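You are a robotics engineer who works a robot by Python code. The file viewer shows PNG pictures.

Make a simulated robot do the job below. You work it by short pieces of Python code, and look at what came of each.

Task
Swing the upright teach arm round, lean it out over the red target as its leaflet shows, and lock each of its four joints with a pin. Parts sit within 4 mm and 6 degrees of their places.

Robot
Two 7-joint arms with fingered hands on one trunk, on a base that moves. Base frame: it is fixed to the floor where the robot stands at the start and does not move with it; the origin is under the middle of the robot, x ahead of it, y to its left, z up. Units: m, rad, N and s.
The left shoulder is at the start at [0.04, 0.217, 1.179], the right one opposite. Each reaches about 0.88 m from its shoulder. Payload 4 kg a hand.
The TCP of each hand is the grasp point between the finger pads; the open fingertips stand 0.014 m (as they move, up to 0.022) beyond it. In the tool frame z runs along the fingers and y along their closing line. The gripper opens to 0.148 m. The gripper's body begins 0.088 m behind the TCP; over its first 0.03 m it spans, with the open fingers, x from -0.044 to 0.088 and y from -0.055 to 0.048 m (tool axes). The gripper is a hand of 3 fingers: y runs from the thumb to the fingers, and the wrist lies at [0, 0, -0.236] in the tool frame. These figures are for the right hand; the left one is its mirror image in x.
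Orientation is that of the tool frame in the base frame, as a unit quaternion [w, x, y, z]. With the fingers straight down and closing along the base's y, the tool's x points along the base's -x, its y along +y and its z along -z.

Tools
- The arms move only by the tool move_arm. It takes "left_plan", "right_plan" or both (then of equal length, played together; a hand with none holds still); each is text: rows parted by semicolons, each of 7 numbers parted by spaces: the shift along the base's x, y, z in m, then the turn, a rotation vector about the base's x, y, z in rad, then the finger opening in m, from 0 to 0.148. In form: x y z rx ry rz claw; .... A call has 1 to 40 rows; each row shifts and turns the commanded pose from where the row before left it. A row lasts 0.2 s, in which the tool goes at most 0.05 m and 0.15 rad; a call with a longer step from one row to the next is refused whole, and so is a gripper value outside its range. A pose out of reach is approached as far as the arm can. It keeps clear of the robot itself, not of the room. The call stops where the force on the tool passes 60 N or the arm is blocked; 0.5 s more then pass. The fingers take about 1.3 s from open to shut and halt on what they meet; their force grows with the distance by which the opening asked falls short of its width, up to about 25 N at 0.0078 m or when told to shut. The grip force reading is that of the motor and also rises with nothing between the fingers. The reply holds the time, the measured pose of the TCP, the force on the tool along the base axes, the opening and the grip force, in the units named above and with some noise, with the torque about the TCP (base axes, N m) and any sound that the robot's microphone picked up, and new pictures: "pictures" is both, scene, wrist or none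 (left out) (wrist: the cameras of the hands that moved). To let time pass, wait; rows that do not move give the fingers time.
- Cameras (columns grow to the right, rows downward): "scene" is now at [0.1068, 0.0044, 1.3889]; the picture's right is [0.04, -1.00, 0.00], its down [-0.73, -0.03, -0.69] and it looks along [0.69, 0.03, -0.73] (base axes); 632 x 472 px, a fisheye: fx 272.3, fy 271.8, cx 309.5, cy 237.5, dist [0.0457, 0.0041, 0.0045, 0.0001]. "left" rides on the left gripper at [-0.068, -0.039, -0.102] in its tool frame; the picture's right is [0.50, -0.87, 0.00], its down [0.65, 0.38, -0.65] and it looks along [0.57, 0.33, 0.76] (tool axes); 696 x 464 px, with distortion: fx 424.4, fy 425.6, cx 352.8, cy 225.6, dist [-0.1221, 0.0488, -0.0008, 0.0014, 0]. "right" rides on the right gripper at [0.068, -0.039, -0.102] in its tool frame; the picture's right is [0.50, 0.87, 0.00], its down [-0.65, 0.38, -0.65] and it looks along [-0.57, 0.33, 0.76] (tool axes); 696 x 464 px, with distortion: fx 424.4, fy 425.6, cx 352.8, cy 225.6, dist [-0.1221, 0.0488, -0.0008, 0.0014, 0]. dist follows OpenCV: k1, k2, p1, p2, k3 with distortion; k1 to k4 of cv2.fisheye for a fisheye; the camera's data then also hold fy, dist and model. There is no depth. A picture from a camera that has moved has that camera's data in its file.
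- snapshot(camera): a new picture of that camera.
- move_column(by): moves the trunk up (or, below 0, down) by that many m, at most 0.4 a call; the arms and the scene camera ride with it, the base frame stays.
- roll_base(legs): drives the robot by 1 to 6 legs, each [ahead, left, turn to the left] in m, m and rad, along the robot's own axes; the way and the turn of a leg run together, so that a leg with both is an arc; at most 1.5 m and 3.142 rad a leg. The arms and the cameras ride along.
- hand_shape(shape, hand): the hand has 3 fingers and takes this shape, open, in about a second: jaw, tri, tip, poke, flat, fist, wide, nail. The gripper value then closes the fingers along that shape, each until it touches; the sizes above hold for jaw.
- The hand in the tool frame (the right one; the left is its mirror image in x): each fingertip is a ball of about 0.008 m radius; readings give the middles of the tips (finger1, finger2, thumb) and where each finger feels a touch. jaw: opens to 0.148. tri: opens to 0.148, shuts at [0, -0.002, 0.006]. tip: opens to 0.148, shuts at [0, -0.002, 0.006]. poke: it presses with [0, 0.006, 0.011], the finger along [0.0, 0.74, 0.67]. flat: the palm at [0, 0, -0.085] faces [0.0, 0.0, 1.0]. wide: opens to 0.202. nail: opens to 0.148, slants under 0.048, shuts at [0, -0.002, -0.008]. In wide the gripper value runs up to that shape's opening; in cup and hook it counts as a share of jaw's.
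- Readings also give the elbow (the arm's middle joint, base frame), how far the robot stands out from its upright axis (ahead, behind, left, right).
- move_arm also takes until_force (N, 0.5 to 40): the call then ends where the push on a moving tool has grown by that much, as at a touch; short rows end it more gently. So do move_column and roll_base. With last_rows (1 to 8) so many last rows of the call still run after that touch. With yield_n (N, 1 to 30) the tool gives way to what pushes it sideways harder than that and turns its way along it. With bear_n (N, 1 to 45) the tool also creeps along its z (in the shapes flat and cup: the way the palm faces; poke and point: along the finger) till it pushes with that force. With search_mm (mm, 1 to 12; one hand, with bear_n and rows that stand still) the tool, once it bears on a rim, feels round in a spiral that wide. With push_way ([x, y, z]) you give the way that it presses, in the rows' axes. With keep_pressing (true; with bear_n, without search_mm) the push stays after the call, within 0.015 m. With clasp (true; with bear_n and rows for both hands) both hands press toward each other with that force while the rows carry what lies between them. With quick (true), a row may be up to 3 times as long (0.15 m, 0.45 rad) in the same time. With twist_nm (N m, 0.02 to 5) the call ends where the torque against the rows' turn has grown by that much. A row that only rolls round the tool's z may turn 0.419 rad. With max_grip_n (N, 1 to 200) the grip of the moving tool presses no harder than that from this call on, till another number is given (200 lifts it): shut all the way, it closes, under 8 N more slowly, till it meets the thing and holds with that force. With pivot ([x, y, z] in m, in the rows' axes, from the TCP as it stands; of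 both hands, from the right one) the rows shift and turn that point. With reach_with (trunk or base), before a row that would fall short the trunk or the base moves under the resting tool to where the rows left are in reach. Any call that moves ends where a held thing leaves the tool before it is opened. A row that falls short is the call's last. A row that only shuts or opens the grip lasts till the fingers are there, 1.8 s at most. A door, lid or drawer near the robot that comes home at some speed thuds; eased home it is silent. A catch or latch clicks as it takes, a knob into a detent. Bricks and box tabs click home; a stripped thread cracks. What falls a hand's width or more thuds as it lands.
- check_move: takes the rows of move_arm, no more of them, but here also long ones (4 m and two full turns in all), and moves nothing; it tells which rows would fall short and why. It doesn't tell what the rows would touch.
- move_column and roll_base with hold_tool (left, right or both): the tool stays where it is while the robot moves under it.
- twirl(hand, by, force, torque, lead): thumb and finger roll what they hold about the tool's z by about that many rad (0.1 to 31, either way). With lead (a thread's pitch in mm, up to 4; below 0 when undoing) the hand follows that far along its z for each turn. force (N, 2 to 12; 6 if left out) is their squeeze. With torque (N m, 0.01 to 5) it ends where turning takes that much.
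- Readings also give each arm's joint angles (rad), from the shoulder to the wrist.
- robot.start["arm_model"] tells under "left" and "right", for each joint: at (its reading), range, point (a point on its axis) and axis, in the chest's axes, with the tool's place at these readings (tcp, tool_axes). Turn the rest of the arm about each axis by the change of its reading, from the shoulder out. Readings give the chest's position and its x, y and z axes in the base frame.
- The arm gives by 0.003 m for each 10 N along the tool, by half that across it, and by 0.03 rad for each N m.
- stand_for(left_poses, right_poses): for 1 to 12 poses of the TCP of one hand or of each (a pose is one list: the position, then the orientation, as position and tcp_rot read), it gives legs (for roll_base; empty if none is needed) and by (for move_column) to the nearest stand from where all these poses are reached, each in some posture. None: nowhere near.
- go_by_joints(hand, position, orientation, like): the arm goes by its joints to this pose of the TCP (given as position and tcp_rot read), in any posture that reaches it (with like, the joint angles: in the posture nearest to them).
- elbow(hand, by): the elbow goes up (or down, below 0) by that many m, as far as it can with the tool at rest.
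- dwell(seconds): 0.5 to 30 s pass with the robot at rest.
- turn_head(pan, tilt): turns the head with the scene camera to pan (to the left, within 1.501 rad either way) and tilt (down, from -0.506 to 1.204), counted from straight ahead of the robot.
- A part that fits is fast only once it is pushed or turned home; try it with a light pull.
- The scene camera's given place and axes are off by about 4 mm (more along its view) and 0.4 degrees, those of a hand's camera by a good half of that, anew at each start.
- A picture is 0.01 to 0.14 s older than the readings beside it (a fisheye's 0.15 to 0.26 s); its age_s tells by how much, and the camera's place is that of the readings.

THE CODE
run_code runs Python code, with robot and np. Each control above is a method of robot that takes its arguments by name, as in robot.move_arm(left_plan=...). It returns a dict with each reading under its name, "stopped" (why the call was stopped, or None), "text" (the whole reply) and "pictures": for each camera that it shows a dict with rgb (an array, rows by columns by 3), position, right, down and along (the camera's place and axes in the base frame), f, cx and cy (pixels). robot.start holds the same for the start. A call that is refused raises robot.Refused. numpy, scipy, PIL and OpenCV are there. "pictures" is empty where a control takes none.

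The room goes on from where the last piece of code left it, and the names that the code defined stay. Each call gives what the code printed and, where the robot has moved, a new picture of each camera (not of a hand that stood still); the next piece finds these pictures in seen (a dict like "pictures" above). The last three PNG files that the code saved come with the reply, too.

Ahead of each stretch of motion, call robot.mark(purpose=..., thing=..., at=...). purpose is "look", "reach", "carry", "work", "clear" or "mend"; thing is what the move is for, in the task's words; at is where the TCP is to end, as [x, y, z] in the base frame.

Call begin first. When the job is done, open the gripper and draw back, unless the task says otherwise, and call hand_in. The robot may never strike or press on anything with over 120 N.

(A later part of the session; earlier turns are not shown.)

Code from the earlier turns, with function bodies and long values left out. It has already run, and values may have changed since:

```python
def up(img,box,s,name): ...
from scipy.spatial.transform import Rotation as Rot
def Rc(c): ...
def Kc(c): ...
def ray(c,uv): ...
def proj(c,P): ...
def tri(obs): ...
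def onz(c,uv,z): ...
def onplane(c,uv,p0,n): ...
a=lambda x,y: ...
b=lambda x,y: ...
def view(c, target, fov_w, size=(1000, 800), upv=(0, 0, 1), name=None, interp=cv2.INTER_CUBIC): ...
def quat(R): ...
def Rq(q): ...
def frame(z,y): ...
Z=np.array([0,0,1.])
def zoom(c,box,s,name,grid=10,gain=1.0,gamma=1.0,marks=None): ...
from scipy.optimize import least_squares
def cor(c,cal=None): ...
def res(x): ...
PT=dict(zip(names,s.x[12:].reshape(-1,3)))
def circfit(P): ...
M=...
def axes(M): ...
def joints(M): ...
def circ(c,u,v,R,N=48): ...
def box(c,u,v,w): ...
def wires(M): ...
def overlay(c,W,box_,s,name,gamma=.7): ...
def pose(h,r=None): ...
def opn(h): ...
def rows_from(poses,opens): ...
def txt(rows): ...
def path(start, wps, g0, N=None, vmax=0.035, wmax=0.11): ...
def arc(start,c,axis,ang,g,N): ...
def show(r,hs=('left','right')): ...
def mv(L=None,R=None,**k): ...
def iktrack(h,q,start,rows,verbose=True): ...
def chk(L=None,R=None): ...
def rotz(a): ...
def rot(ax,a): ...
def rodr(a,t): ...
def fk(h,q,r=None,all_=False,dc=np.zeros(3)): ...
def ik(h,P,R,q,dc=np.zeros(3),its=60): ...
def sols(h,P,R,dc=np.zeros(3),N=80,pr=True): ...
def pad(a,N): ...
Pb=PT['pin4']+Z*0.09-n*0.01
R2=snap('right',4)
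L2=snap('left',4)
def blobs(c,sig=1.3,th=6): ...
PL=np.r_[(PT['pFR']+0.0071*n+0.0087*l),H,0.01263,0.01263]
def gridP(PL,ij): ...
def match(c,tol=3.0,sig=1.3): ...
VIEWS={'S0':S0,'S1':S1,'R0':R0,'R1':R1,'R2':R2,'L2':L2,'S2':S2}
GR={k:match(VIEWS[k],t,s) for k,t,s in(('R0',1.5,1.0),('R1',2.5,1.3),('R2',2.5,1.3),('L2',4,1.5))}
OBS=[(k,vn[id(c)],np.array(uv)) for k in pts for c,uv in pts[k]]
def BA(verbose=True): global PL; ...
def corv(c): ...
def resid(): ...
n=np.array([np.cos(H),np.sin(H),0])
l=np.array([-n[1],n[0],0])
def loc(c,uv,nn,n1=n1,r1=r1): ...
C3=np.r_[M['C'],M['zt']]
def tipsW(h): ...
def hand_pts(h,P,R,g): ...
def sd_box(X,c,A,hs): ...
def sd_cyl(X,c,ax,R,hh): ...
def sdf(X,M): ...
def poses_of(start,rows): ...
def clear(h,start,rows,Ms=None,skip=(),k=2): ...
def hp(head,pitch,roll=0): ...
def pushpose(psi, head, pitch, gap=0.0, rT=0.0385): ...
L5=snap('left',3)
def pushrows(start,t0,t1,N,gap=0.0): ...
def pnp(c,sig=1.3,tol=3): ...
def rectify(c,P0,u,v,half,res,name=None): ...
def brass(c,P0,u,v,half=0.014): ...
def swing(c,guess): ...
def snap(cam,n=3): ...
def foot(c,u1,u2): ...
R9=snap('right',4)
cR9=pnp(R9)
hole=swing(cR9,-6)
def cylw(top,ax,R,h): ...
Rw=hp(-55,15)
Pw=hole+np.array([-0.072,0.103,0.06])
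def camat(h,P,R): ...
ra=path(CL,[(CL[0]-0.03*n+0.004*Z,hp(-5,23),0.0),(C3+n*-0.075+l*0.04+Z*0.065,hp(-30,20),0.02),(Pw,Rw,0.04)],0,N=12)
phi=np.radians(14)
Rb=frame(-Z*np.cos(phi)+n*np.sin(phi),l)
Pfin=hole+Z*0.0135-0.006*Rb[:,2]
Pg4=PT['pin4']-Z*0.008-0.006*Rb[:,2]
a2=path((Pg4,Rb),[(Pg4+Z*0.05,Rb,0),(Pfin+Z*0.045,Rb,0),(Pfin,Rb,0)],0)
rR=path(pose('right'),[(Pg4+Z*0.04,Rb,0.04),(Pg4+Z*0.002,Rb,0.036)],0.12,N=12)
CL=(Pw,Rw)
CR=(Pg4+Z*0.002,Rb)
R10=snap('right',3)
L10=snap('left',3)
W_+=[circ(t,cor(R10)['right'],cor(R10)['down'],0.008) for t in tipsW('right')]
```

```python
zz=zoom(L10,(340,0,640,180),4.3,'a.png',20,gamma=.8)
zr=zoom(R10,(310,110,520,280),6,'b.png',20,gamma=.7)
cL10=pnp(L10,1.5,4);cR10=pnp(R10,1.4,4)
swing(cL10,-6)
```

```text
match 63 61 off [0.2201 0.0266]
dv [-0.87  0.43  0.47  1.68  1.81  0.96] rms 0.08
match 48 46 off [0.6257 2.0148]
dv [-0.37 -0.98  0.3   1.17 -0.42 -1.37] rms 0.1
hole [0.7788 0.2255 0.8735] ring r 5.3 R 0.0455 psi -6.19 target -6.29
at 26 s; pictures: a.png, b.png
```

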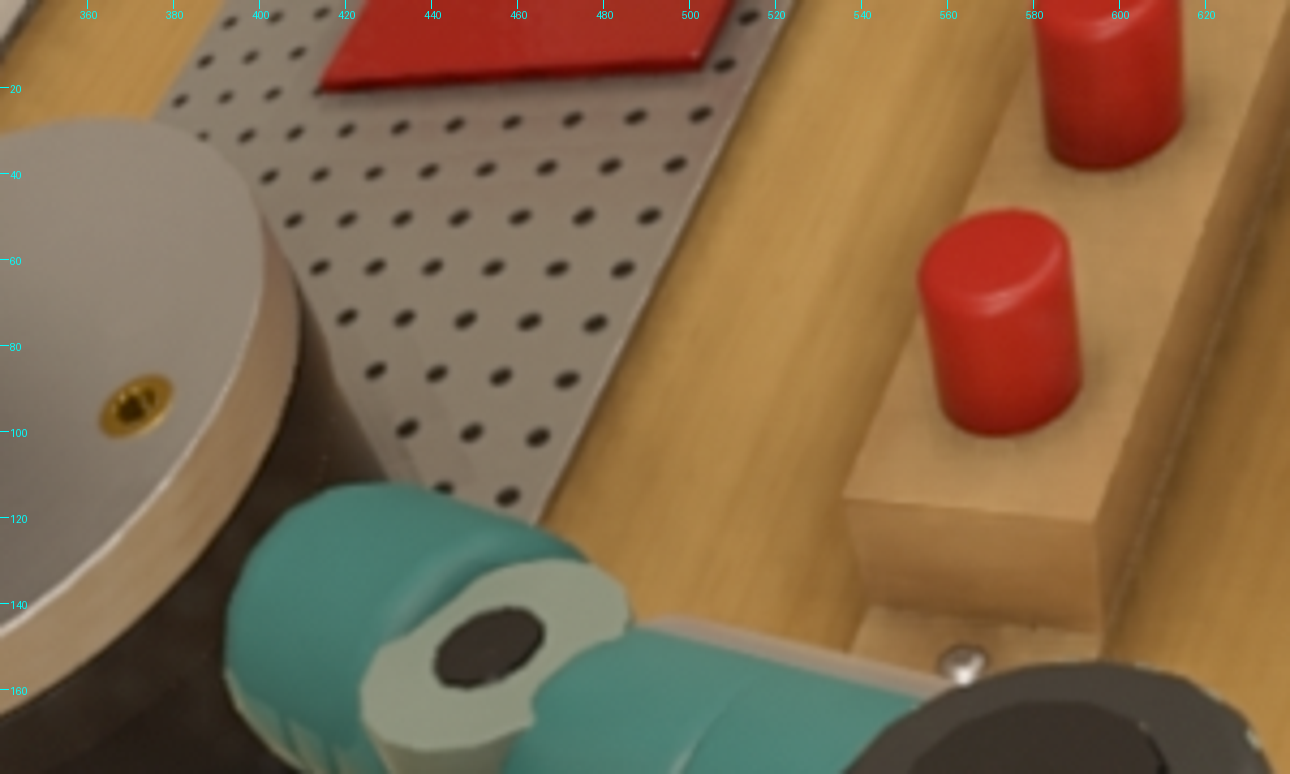

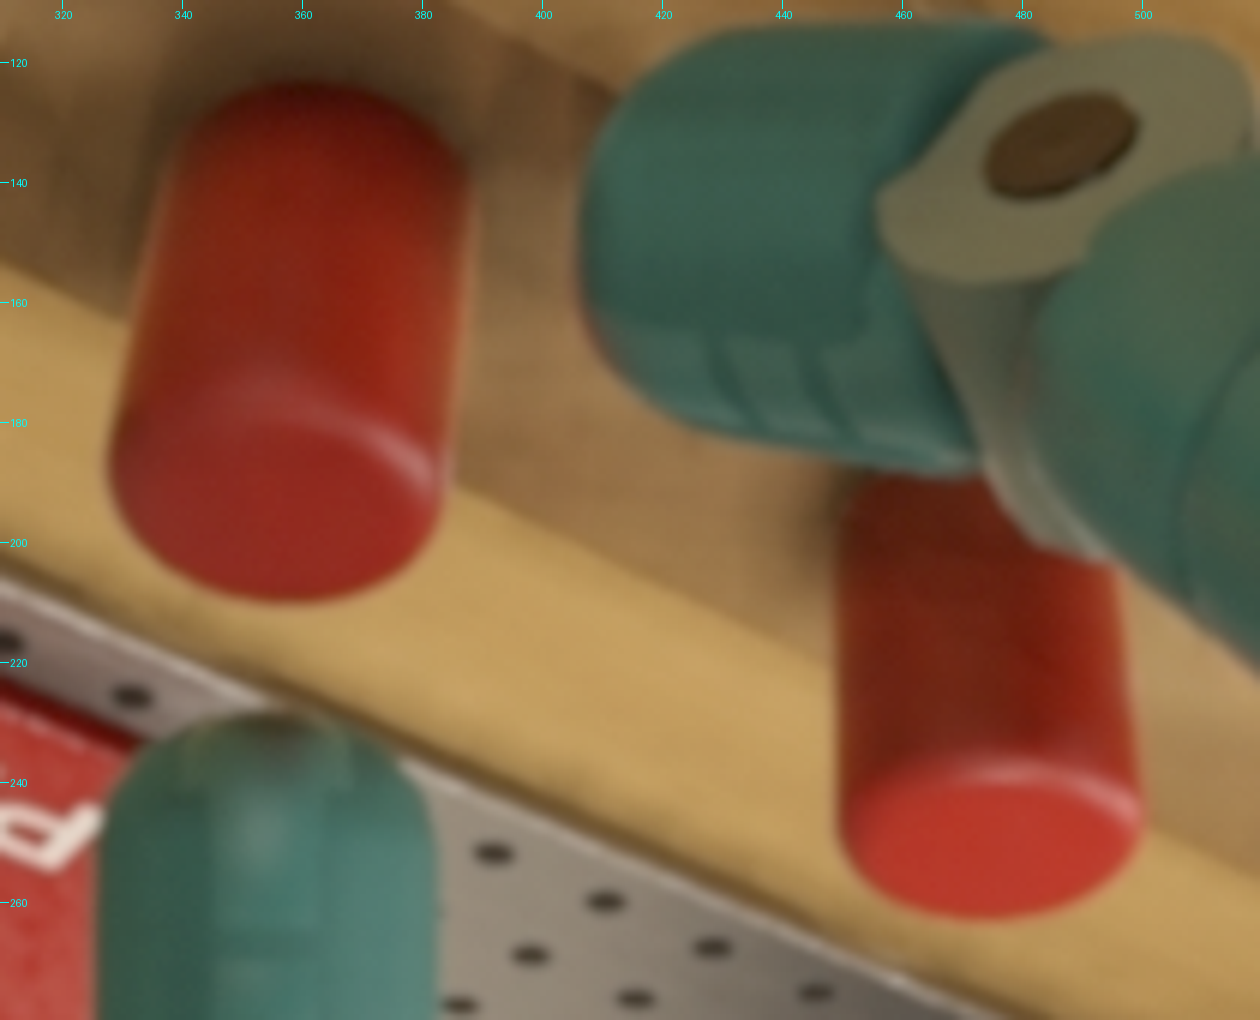

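```python
for k,c in(('L10',L10),('R10',R10),('L5',L5)): VIEWS[k]=c;GR[k]=c['grid']
OBS+=[('pin1','L10',np.array(zz(994,259))),('pin4','R10',np.array(zr(276,489))),('pin3','R10',np.array(zr(990,839))),('hole2','L10',proj(cL10,swing(cL10,-6)))]
VIEWS['R9']=R9;GR['R9']=R9['grid'];OBS+=[('hole2','R9',proj(cR9,hole))]
old={k:v.copy() for k,v in PT.items()}
BA();resid()
print({k:np.round((PT[k]-old[k])*1000,1) for k in old})
```

```text
hole [0.7788 0.2255 0.8735] ring r 5.3 R 0.0455 psi -6.19 target -6.29
rms 0.2885816342023 plate [ 0.7361 -0.001   0.8086 -0.1079  0.0127  0.0127] -6.1841009614765765 [12.6801 12.6533]
scene [-0.0001  0.0004  0.001  -0.0034  0.0033 -0.0013]
right [ 0.0007  0.0039  0.0008 -0.0003 -0.0006 -0.0034]
left [ 0.0028 -0.001  -0.0009  0.0011  0.0027  0.0008]
S0 [ 0.074   0.047  -0.0055 -0.601   1.1869  0.0206]
S1 [-0.0748 -0.0429  0.0092  0.4012 -0.9496 -0.0962]
R0 [-0.0509 -0.0046  0.0441  0.1742  0.0791 -0.2571]
R1 [-0.0368  0.1322 -0.0148 -1.0651 -0.6249 -0.0637]
R2 [ 0.305   0.313  -0.1222 -0.9095  1.0725  0.2006]
L2 [ 0.2087 -0.0303  0.0154 -0.3063  0.4906 -0.6996]
S2 [ 0.  0.  0.  0. -0.  0.]
L10 [-0.1199  0.0278  0.1121  0.1977  0.4095  0.1779]
R10 [-0.0743 -0.3459  0.082   0.9961 -0.309  -0.9808]
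L5 [-0.0282 -0.0186 -0.1378  0.2743 -0.506   0.6451]
R9 [-0.0969 -0.0395  0.0173  0.717  -0.237   0.573 ]
hole [0.8053 0.2629 0.8741]
hole2 [0.778  0.2257 0.8742]
pBR [ 0.867  -0.0235  0.808 ]
pFL [0.761  0.2969 0.8084]
pFR [ 0.7276 -0.0086  0.8083]
pin1 [0.6767 0.1885 0.8549]
pin2 [0.6716 0.1412 0.855 ]
pin3 [0.6665 0.0938 0.8551]
pin4 [0.661  0.0464 0.8549]
tBL [0.8324 0.0798 0.8119]
tBR [ 0.8233 -0.0029  0.812 ]
tFL [0.7481 0.0883 0.812 ]
tFR [0.7395 0.0063 0.8119]
tgt [0.7904 0.0422 0.8121]
[2.0943 2.1838 2.2266 2.9136 2.7925 2.6357 1.0445 1.6439 1.136  0.858  1.2039 1.1163 1.4591 0.9597 1.1202 1.1833 1.4937 1.3238 1.1732 1.2341 1.4611
 1.464  0.0233 0.0212]
S0 {}
S1 {}
R0 {}
  grid [ 0.0151 -0.0126] [0.0727 0.0828]
R1 {'tFR': (-0.0, -0.8), 'tBL': (0.7, -0.1)}
  grid [-0.0034  0.009 ] [0.0646 0.0816]
R2 {}
  grid [-0.0016 -0.002 ] [0.0727 0.0877]
L2 {}
  grid [0.0039 0.0098] [0.1361 0.0736]
S2 {}
L10 {}
  grid [0.0028 0.0025] [0.1049 0.0802]
R10 {}
  grid [-0.0026 -0.0028] [0.1226 0.0832]
L5 {}
  grid [-0.0029 -0.0014] [0.1088 0.0638]
R9 {}
  grid [-0.0005 -0.0022] [0.062  0.0797]
{'pin1': array([-0.2,  0.6,  0.1]), 'pin2': array([-0.1,  0.4,  0.2]), 'pin3': array([0. , 0.3, 0.4]), 'pin4': array([0. , 0.3, 0.2]), 'tgt': array([-0.4,  0.5,  0.8]), 'hole': array([-0.6,  0.4,  0.7]), 'tFR': array([-0.2,  0.5,  0.8]), 'tFL': array([-0.4,  0.4,  0.8]), 'tBR': array([-0.3,  0.7,  0.8]), 'tBL': array([-0.5,  0.6,  0.8]), 'pFL': array([-0.7,  0.2,  0.8]), 'pFR': array([-0.2,  0.5,  0.8]), 'pBR': array([-0.4,  0.8,  0.8])}
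at 26 s; pictures: none, as the robot has not moved
```

```python
H=PL[3]; n=np.array([np.cos(H),np.sin(H),0]); l=np.array([-n[1],n[0],0]); rr=-l
M['C']=M['C']+np.array([-0.0007,0.0003]);M['zt']=0.8742;M['zs']+=0.0006;C3=np.r_[M['C'],M['zt']];hole=PT['hole2'].copy();J,U,W=joints(M);M['psi']=H
Pg4=PT['pin4']-Z*0.008-0.006*Rb[:,2]
d=Pg4-pose('right')[0];print(d)
r=mv(R=[list(d)+[0,0,0,0.026],[0]*7,[0]*7,[0]*7],max_grip_n=25);CR=(CR[0]+d,CR[1])
R11=snap('right',3)
zr=zoom(R11,(250,90,470,300),5.5,'b.png',20,gamma=.7)
p_,R_=pose('right')
print((p_+np.array(r['right_touch'],float)@R_.T-PT['pin4'])@np.c_[n,l,Z]) if 'right_touch' in r else None
print((tipsW('right')-PT['pin4'])@np.c_[n,l,Z])
```

```text
[-0.001  -0.     -0.0018]
t 27.9 stopped None
right p [0.6592, 0.0475, 0.8536] q [0.122, 0.054, 0.991, -0.006] F [-0.6, -0.2, -0.2] T [-0.01, 0.03, 0.01] open 0.0232 grip 24.9
   tips [[0.0102, 0.0062, 0.0028], [-0.0108, 0.0081, 0.0034], [0.0001, -0.0152, 0.0032]] j [1.351, 0.473, -1.656, 2.183, -2.698, 1.909, 2.677] elb [0.5787, -0.2219, 1.1003]
  > left_mean force: [0.05, 0.12, 0.35]
  > right_mean force: [-0.69, 0.41, -0.16]
  > right_touch: [[0.0072, 0.0026, 0.0038], [-0.008, 0.0041, 0.003], [-0.0013, -0.0107, 0.0032]]
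  > right joints allow a turn about the tool's z of: [0.524, -6.283]
  > chest position: [0.258, 0.1713, 1.1776]
[[-0.008   0.0035 -0.0067]
 [ 0.0066  0.005  -0.0022]
 [ 0.0001 -0.0098 -0.0041]]
[[-0.0111  0.0071 -0.0064]
 [ 0.0094  0.009  -0.0019]
 [-0.0012 -0.0143 -0.0044]]
at 28 s; pictures: scene, right, b.png
```

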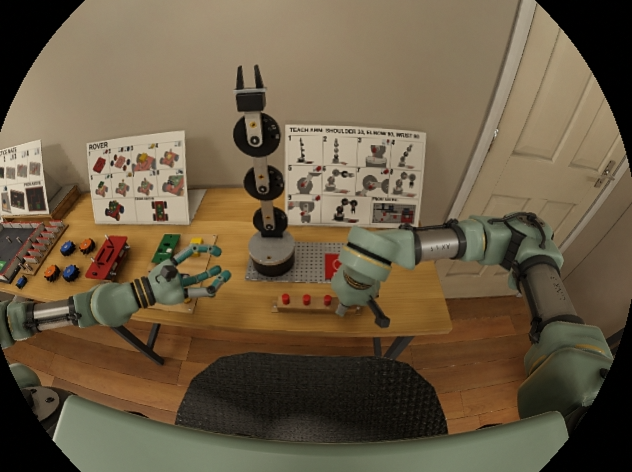

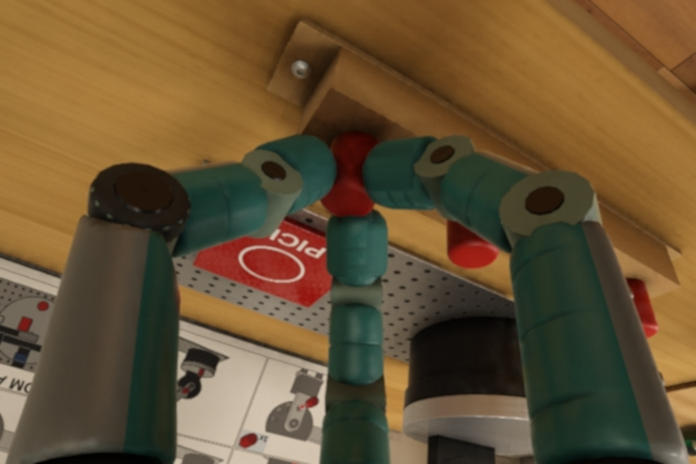

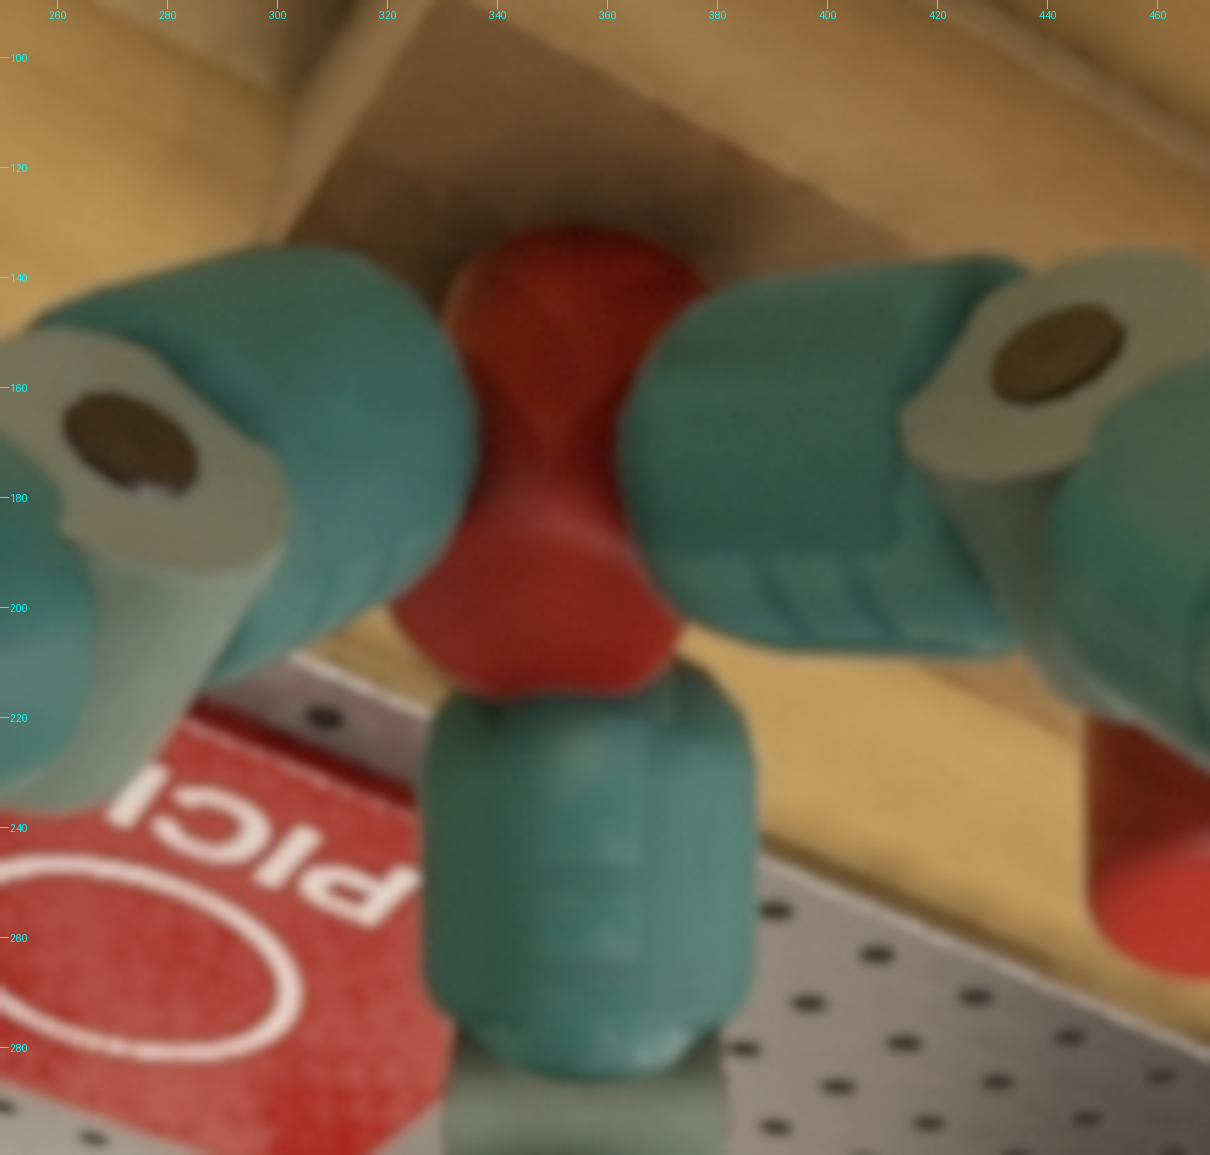

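```python
robot.mark(purpose="mend",thing="pin (grip too near its top edge)",at=list(map(float,pose('right')[0]-Z*0.003)))
r=mv(R=[[0,0,0,0,0,0,0.024],[0.0007,-0.0005,-0.003,0,0,0,0.024],[0]*7,[0]*7,[0]*7],max_grip_n=25);CR=(CR[0]+np.array([0.0007,-0.0005,-0.003]),CR[1])
R11=snap('right',3)
zr=zoom(R11,(250,90,470,300),5.5,'b.png',20,gamma=.7)
p_,R_=pose('right')
print((p_+np.array(r['right_touch'],float)@R_.T-PT['pin4'])@np.c_[n,l,Z])
print((tipsW('right')-PT['pin4'])@np.c_[n,l,Z])
```

```text
t 29.3 stopped None
right p [0.6579, 0.0477, 0.8518] q [0.122, 0.055, 0.991, -0.006] F [-2.7, 1.6, 4.1] T [0.01, 0.07, 0.0] open 0.0219 grip 25.1
   tips [[0.0102, 0.0062, 0.0028], [-0.0092, 0.0073, 0.003], [0.0005, -0.0157, 0.0041]] j [1.347, 0.471, -1.656, 2.178, -2.7, 1.904, 2.676] elb [0.5817, -0.2215, 1.1022]
  > left_mean force: [0.0, -0.22, 0.08]
  > right_mean force: [-2.19, 1.83, 3.33]
  > right_touch: [[0.0079, 0.0021, 0.0054], [-0.007, 0.0032, 0.0025], [-0.0014, -0.0114, 0.0046]]
  > right joints allow a turn about the tool's z of: [0.524, -6.283]
  > chest position: [0.256, 0.1719, 1.1765]
[[-0.0096  0.0031 -0.0102]
 [ 0.0042  0.0041 -0.0038]
 [-0.0008 -0.0105 -0.0072]]
[[-0.0124  0.0072 -0.0082]
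 [ 0.0064  0.0082 -0.0037]
 [-0.0028 -0.0148 -0.0072]]
at 29 s; pictures: scene, b.png
```

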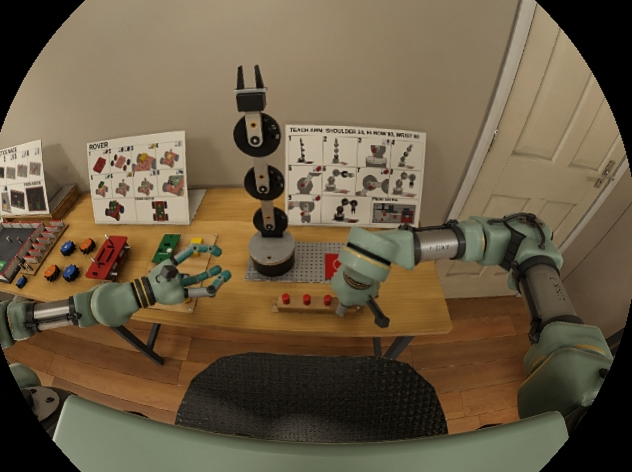

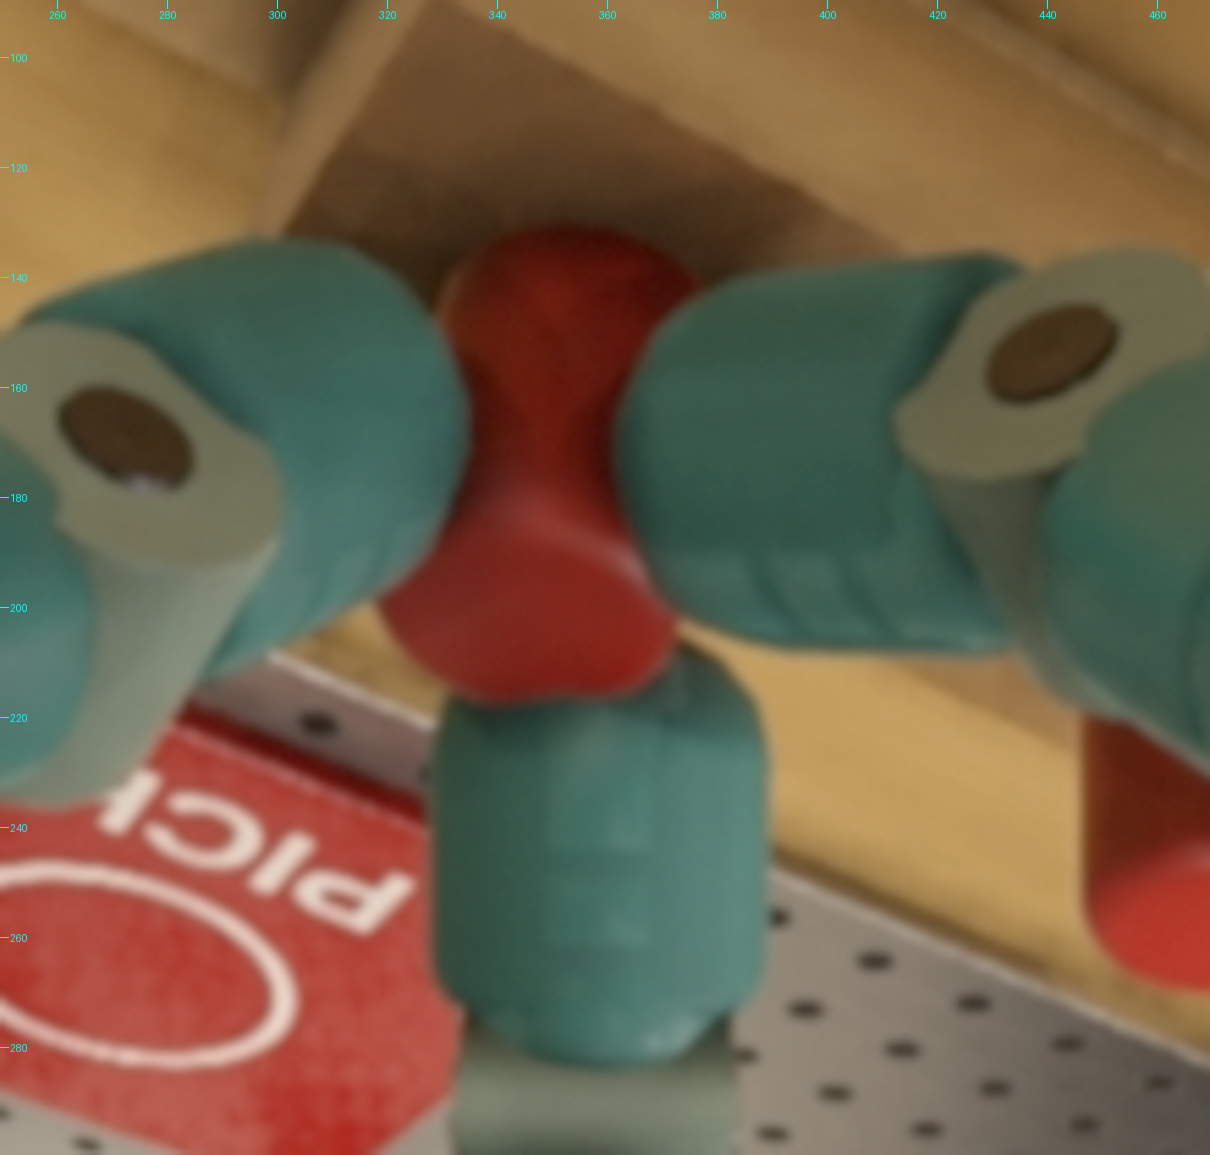

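```python
P0=CR[0]+np.array([-0.0007,0.0005,0]);
lift=[[-0.0007,0.0005,0.004,0,0,0,0],[0,0,0.008,0,0,0,0],[0,0,0.012,0,0,0,0],[0,0,0.014,0,0,0,0]]
P1=P0+Z*0.038
off=pose('right')[0]-PT['pin4'];print(off)
Pab=np.r_[hole[:2]+np.array([-0.0015,0.0005]),hole[2]+0.0215+off[2]+0.040]
a2=path((P1,Rb),[(np.r_[P1[:2]+0.1*(Pab-P1)[:2],0.925],Rb,0),(np.r_[P1[:2]+0.7*(Pab-P1)[:2],Pab[2]+0.006],Rb,0),(Pab,Rb,0)],0,N=10)
clear('right',(P1,Rb),a2,skip=('pin4',))
print(chk(R=lift+a2))
robot.mark(purpose="carry",thing="pin for the turntable",at=list(map(float,Pab-Z*0.04)))
r=mv(R=lift+a2);CR=(Pab,Rb)
print(CR[0]-pose('right')[0],Rot.from_matrix(CR[1]@pose('right')[1].T).as_rotvec())
R12=snap('right',4);L12=snap('left',4)
zr=zoom(R12,(250,30,470,260),5.5,'a.png',20,gamma=.7)
zl=zoom(L12,(270,0,450,130),7,'b.png',20,gamma=.7)
```

```text
[-0.0031  0.0013 -0.0031]
1:pin3 45,rack 57 | 2:pin3 56,rack 74 | 3:pin3 59,pin2 77 | 4:pin3 64,pin2 71 | 5:pin2 71,pin3 78 | 6:link1 68,disc1 69 | 7:link1 45,disc1 50 | 8:link1 30,disc1 38 | 9:link1 20,link2 27 | 10:link1 15,link2 19
every row is in reach
t 32.6 stopped None
right p [0.7773, 0.2286, 0.9329] q [0.122, 0.054, 0.991, -0.007] F [1.1, -0.1, -0.2] T [-0.02, 0.01, -0.03] open 0.0219 grip 24.7
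   tips [[0.0087, 0.0048, 0.0033], [-0.0111, 0.0067, 0.0042], [0.0005, -0.0157, 0.0041]] j [1.518, -0.075, -1.55, 1.422, -2.487, 1.906, 2.445] elb [0.6339, -0.0321, 1.1608]
  > right_touch: [[0.006, 0.0023, 0.0034], [-0.0074, 0.0036, 0.002], [-0.0011, -0.0118, 0.0039]]
  > right joints allow a turn about the tool's z of: [0.698, -5.585]
  > chest position: [0.2584, 0.1738, 1.1786]
[-0.0008 -0.0024 -0.0003] [ 0.0008  0.0006 -0.0009]
at 33 s; pictures: scene, right, a.png, b.png
```

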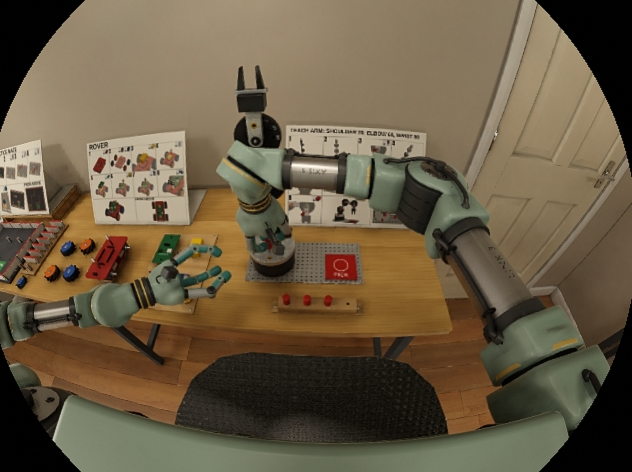

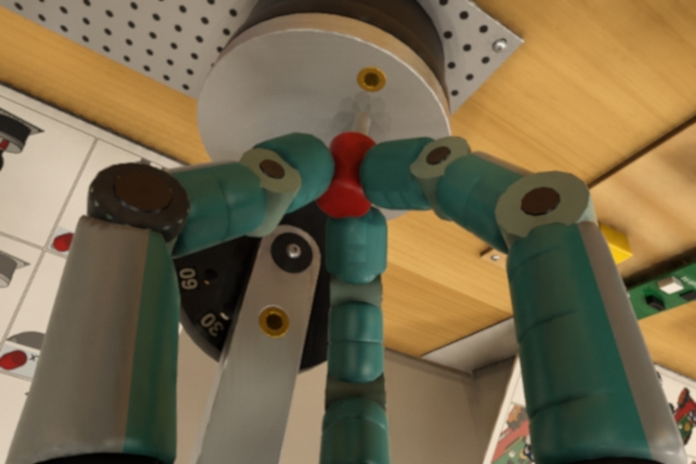

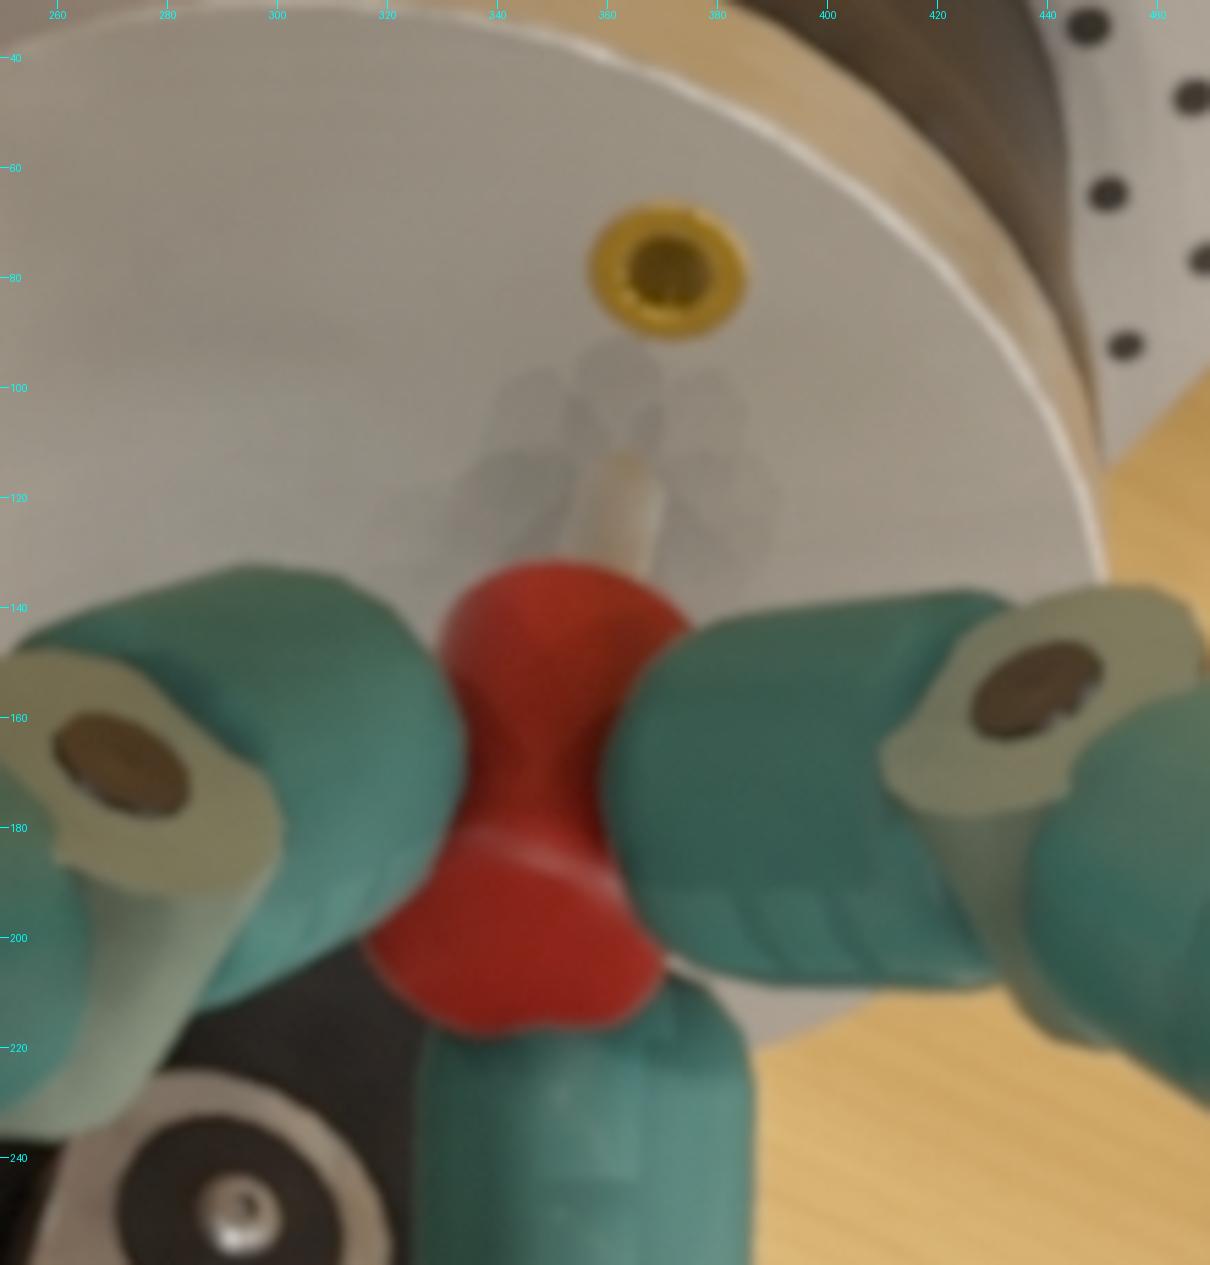

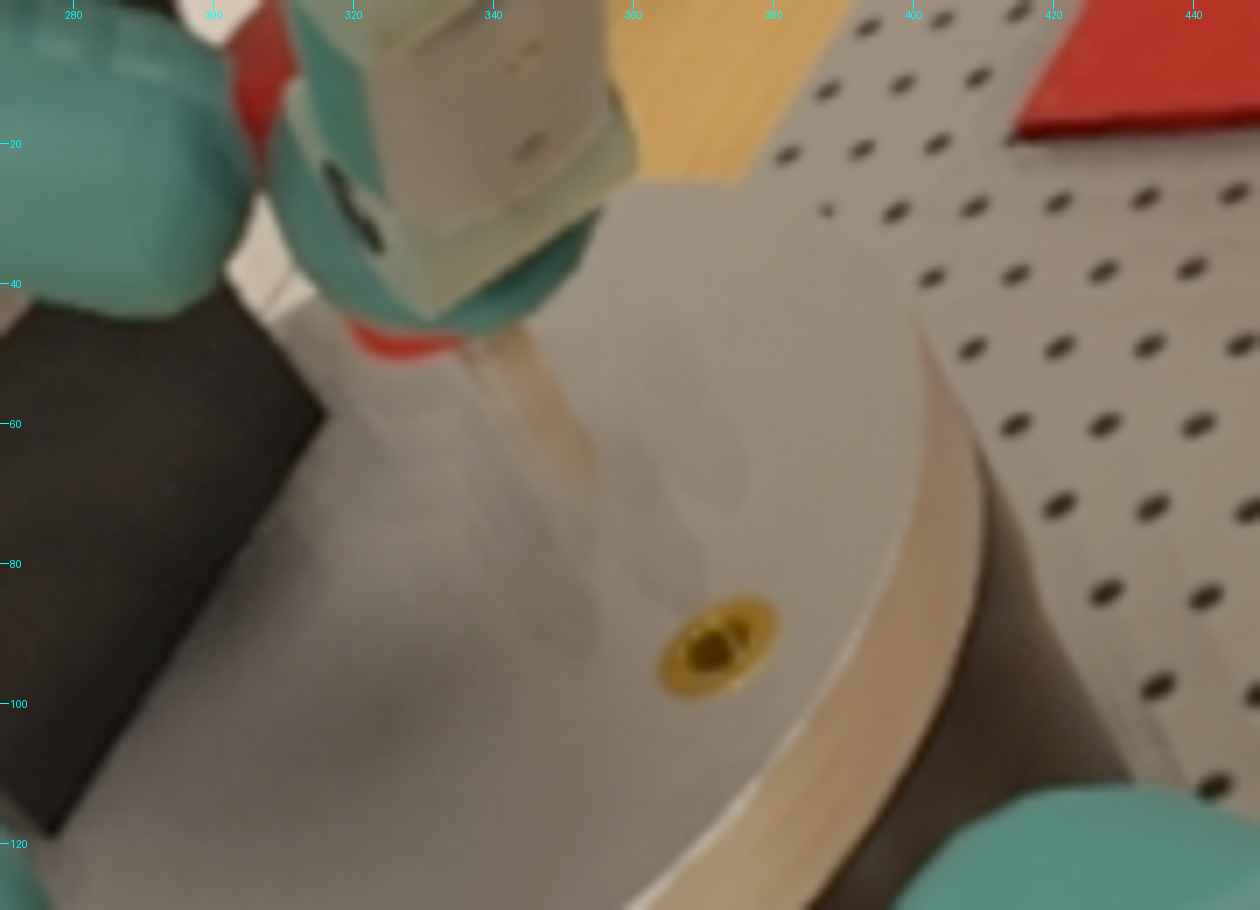

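```python
cR12=pnp(R12,1.8,4);cL12=pnp(L12,1.5,4)
swing(cR12,-6);swing(cL12,-6)
def enh(c,box,s,name,marks=None):
    x0,y0,x1,y1=box;im=c['rgb'][y0:y1,x0:x1].astype(float);m=np.median(im,axis=(0,1));c2=dict(c)
    c2['rgb']=np.clip((c['rgb']-m)*3.5+140,0,255).astype(np.uint8);return zoom(c2,box,s,name,10,marks=marks)
er=enh(R12,(335,95,390,145),18,'a.png');el=enh(L12,(315,35,375,90),17,'b.png')
```

```text
match 19 18 off [2.868  1.4599]
dv [-1.06 -0.55 -0.84  0.58 -0.56 -1.55] rms 0.1
match 60 59 off [0.673  1.4328]
dv [-0.62 -0.29 -1.51  0.67 -0.23 -1.01] rms 0.09
hole [0.7781 0.2259 0.8742] ring r 5.5 R 0.0455 psi -6.33 target -6.18
hole [0.778  0.2259 0.8742] ring r 5.3 R 0.0456 psi -6.36 target -6.18
at 33 s; pictures: a.png, b.png
```

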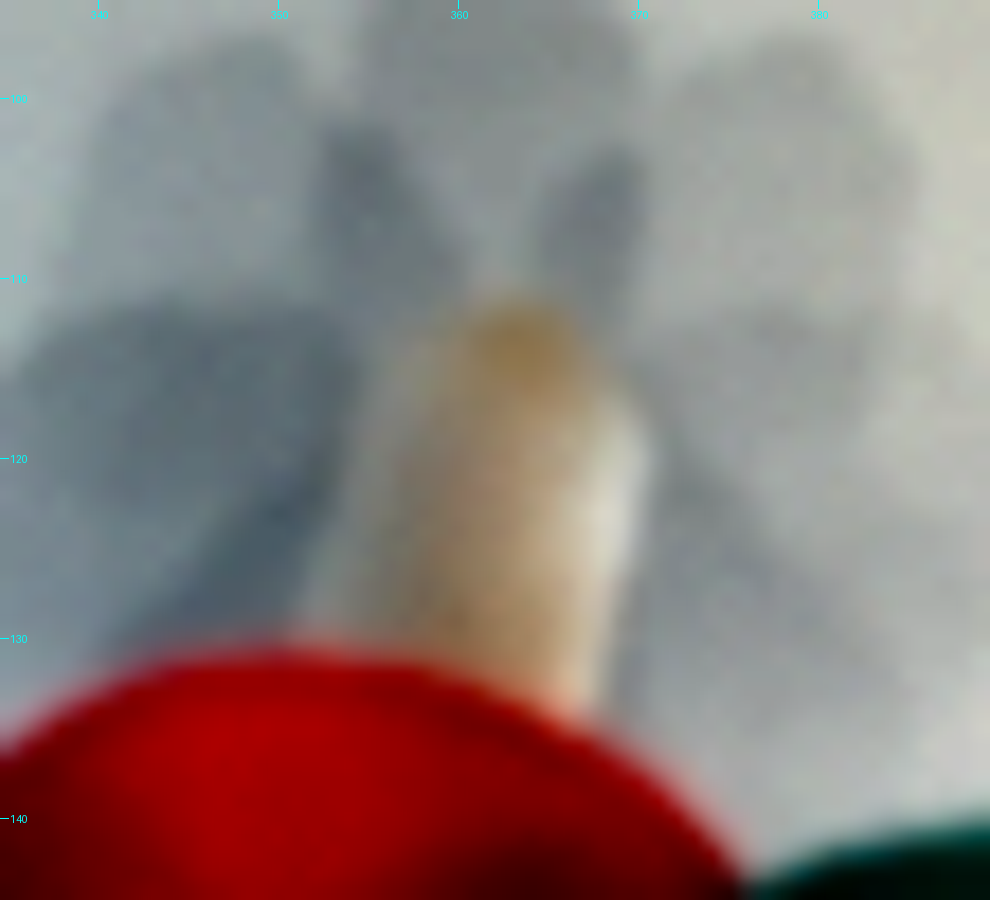

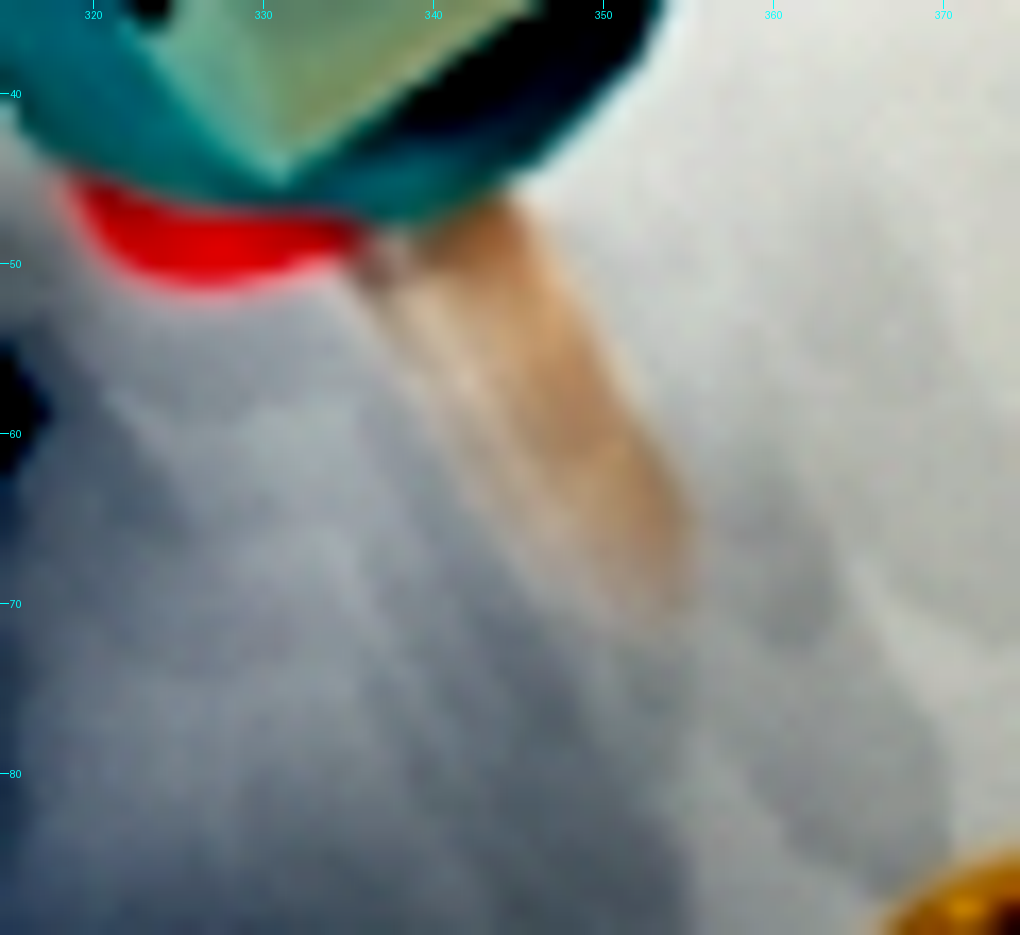

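```python
tipc,e=tri([(cR12,(362.5,119.3)),(cL12,(350.3,66.8))]);print(tipc,e,'rel hole',(tipc-hole)@np.c_[n,l,Z])
def planeN(c,u1,u2): v=np.cross(ray(c,u1),ray(c,u2));return v/np.linalg.norm(v)
ax=np.cross(planeN(cR12,(362.5,119.3),zr(515,940)),planeN(cL12,(350.3,66.8),(340.3,49)));ax/=np.linalg.norm(ax);ax*=np.sign(-ax[2]);print('axis',ax@np.c_[n,l,Z])
for a_ in (ax,-Z):
    s=least_squares(lambda t:proj(cR12,tipc-a_*t[0])-zr(515,940),[0.04]);print(s.x,s.fun)
top=tipc-ax*0.0405
W_=cylw(top,ax,0.0085,0.0215)+cylw(top+ax*0.0215,ax,0.003,0.019)
overlay(cR12,W_,(290,50,420,230),6,'a.png');overlay(cL12,W_,(270,0,410,110),7,'b.png')
print((top-pose('right')[0])@pose('right')[1])
```

```text
[0.7811 0.2263 0.8955] [array([ 0. , -0.2]), array([-0.1, -0. ])] rel hole [0.003  0.0009 0.0213]
axis [ 0.0445  0.0548 -0.9975]
[0.0419] [-0.0117 -0.0028]
[0.0396] [4.6527 0.8257]
[-0.0029 -0.0041 -0.0023]
at 33 s; pictures: a.png, b.png
```

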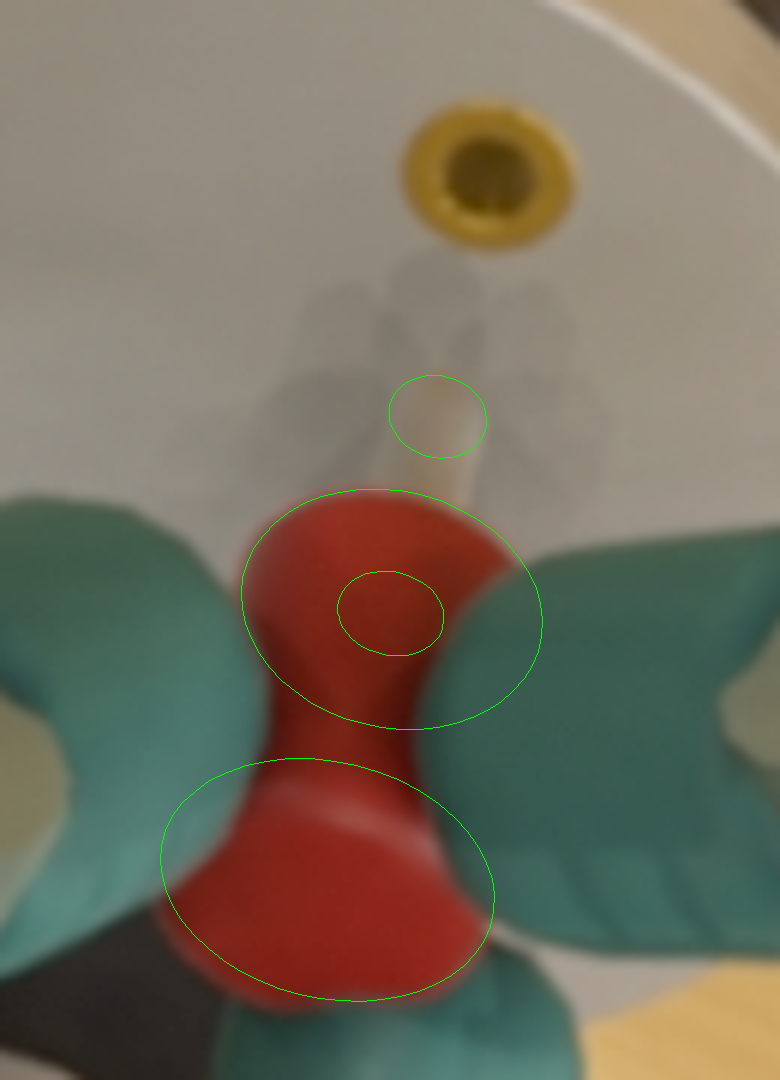

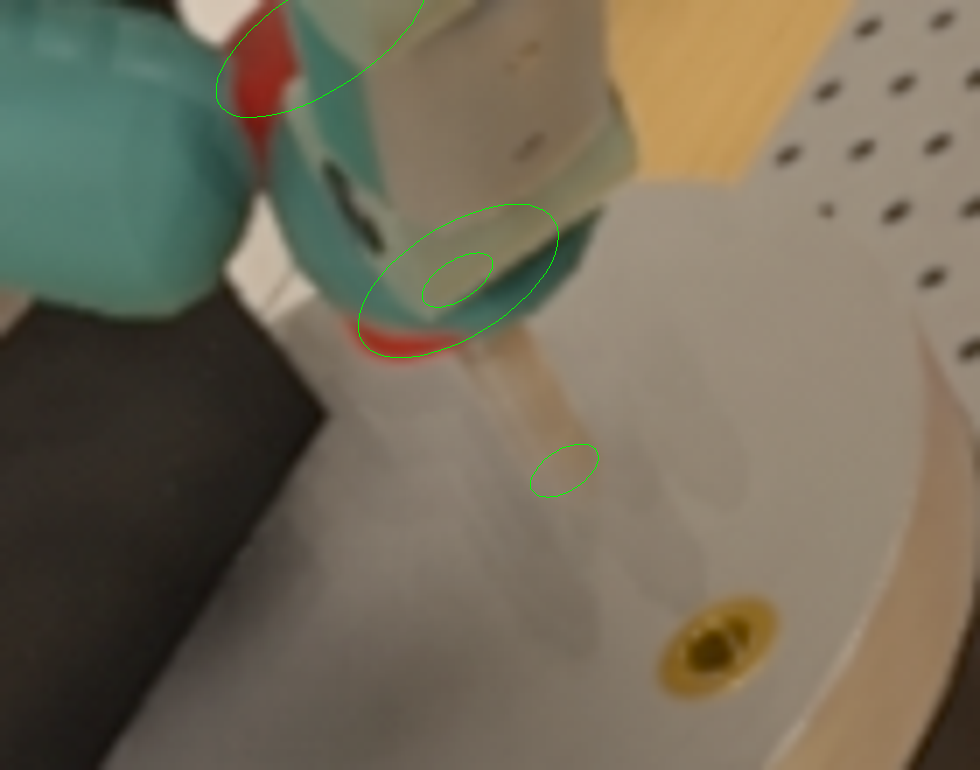

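```python
def align(C,pm,tip,ax,tip_to,ax_to):
    # C commanded pose, pm measured pose; returns the new commanded pose
    v=np.cross(ax,ax_to);Q=Rot.from_rotvec(v/max(np.linalg.norm(v),1e-9)*np.arcsin(np.linalg.norm(v))).as_matrix()
    newp=tip_to+Q@(pm[0]-tip);return (C[0]+newp-pm[0],Q@C[1])
ax2=0.022*n+0.038*l-Z;ax2/=np.linalg.norm(ax2)
Cn=align(CR,pose('right'),tipc,ax2,hole+Z*0.0065,-Z)
a=path(CR,[(Cn[0],Cn[1],0)],0,N=3);clear('right',CR,a,k=4)
r=mv(R=a+[[0]*7]);CR=Cn
print(CR[0]-pose('right')[0],Rot.from_matrix(CR[1]@pose('right')[1].T).as_rotvec())
R13=snap('right',4);L13=snap('left',4);cR13=pnp(R13,1.8,4);cL13=pnp(L13,1.5,4)
er=enh(R13,(335,85,390,145),16,'a.png');el=enh(L13,(330,55,390,110),17,'b.png')
```

```text
1:link1 16,link2 19,link3 24,disc0 28 | 2:link1 16,link2 19,link3 23,disc0 28 | 3:link1 17,link2 19,link3 23,turn 28
t 33.6 stopped None
right p [0.7753, 0.2279, 0.9176] q [0.111, 0.052, 0.992, -0.025] F [-0.7, 0.1, 0.4] T [-0.04, 0.03, 0.0] open 0.0219 grip 24.7
   tips [[0.0087, 0.0048, 0.0033], [-0.0111, 0.0067, 0.0042], [0.0005, -0.0157, 0.0041]] j [1.506, -0.101, -1.578, 1.377, -2.482, 1.909, 2.423] elb [0.6295, -0.0269, 1.155]
  > right_touch: [[0.0061, 0.0014, 0.0037], [-0.0074, 0.0035, 0.0034], [-0.0004, -0.0108, 0.0041]]
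  > right joints allow a turn about the tool's z of: [0.698, -5.585]
  > chest position: [0.2583, 0.1735, 1.1786]
[-0.0009 -0.0009  0.0003] [ 0.0003  0.0025 -0.0005]
match 20 20 off [0.8809 1.3574]
dv [-0.34 -0.43 -0.56  0.39  0.16  0.54] rms 0.08
match 60 59 off [0.6623 1.4375]
dv [-0.71 -0.3  -1.57  0.59 -0.01 -0.98] rms 0.09
at 34 s; pictures: scene, right, a.png, b.png
```

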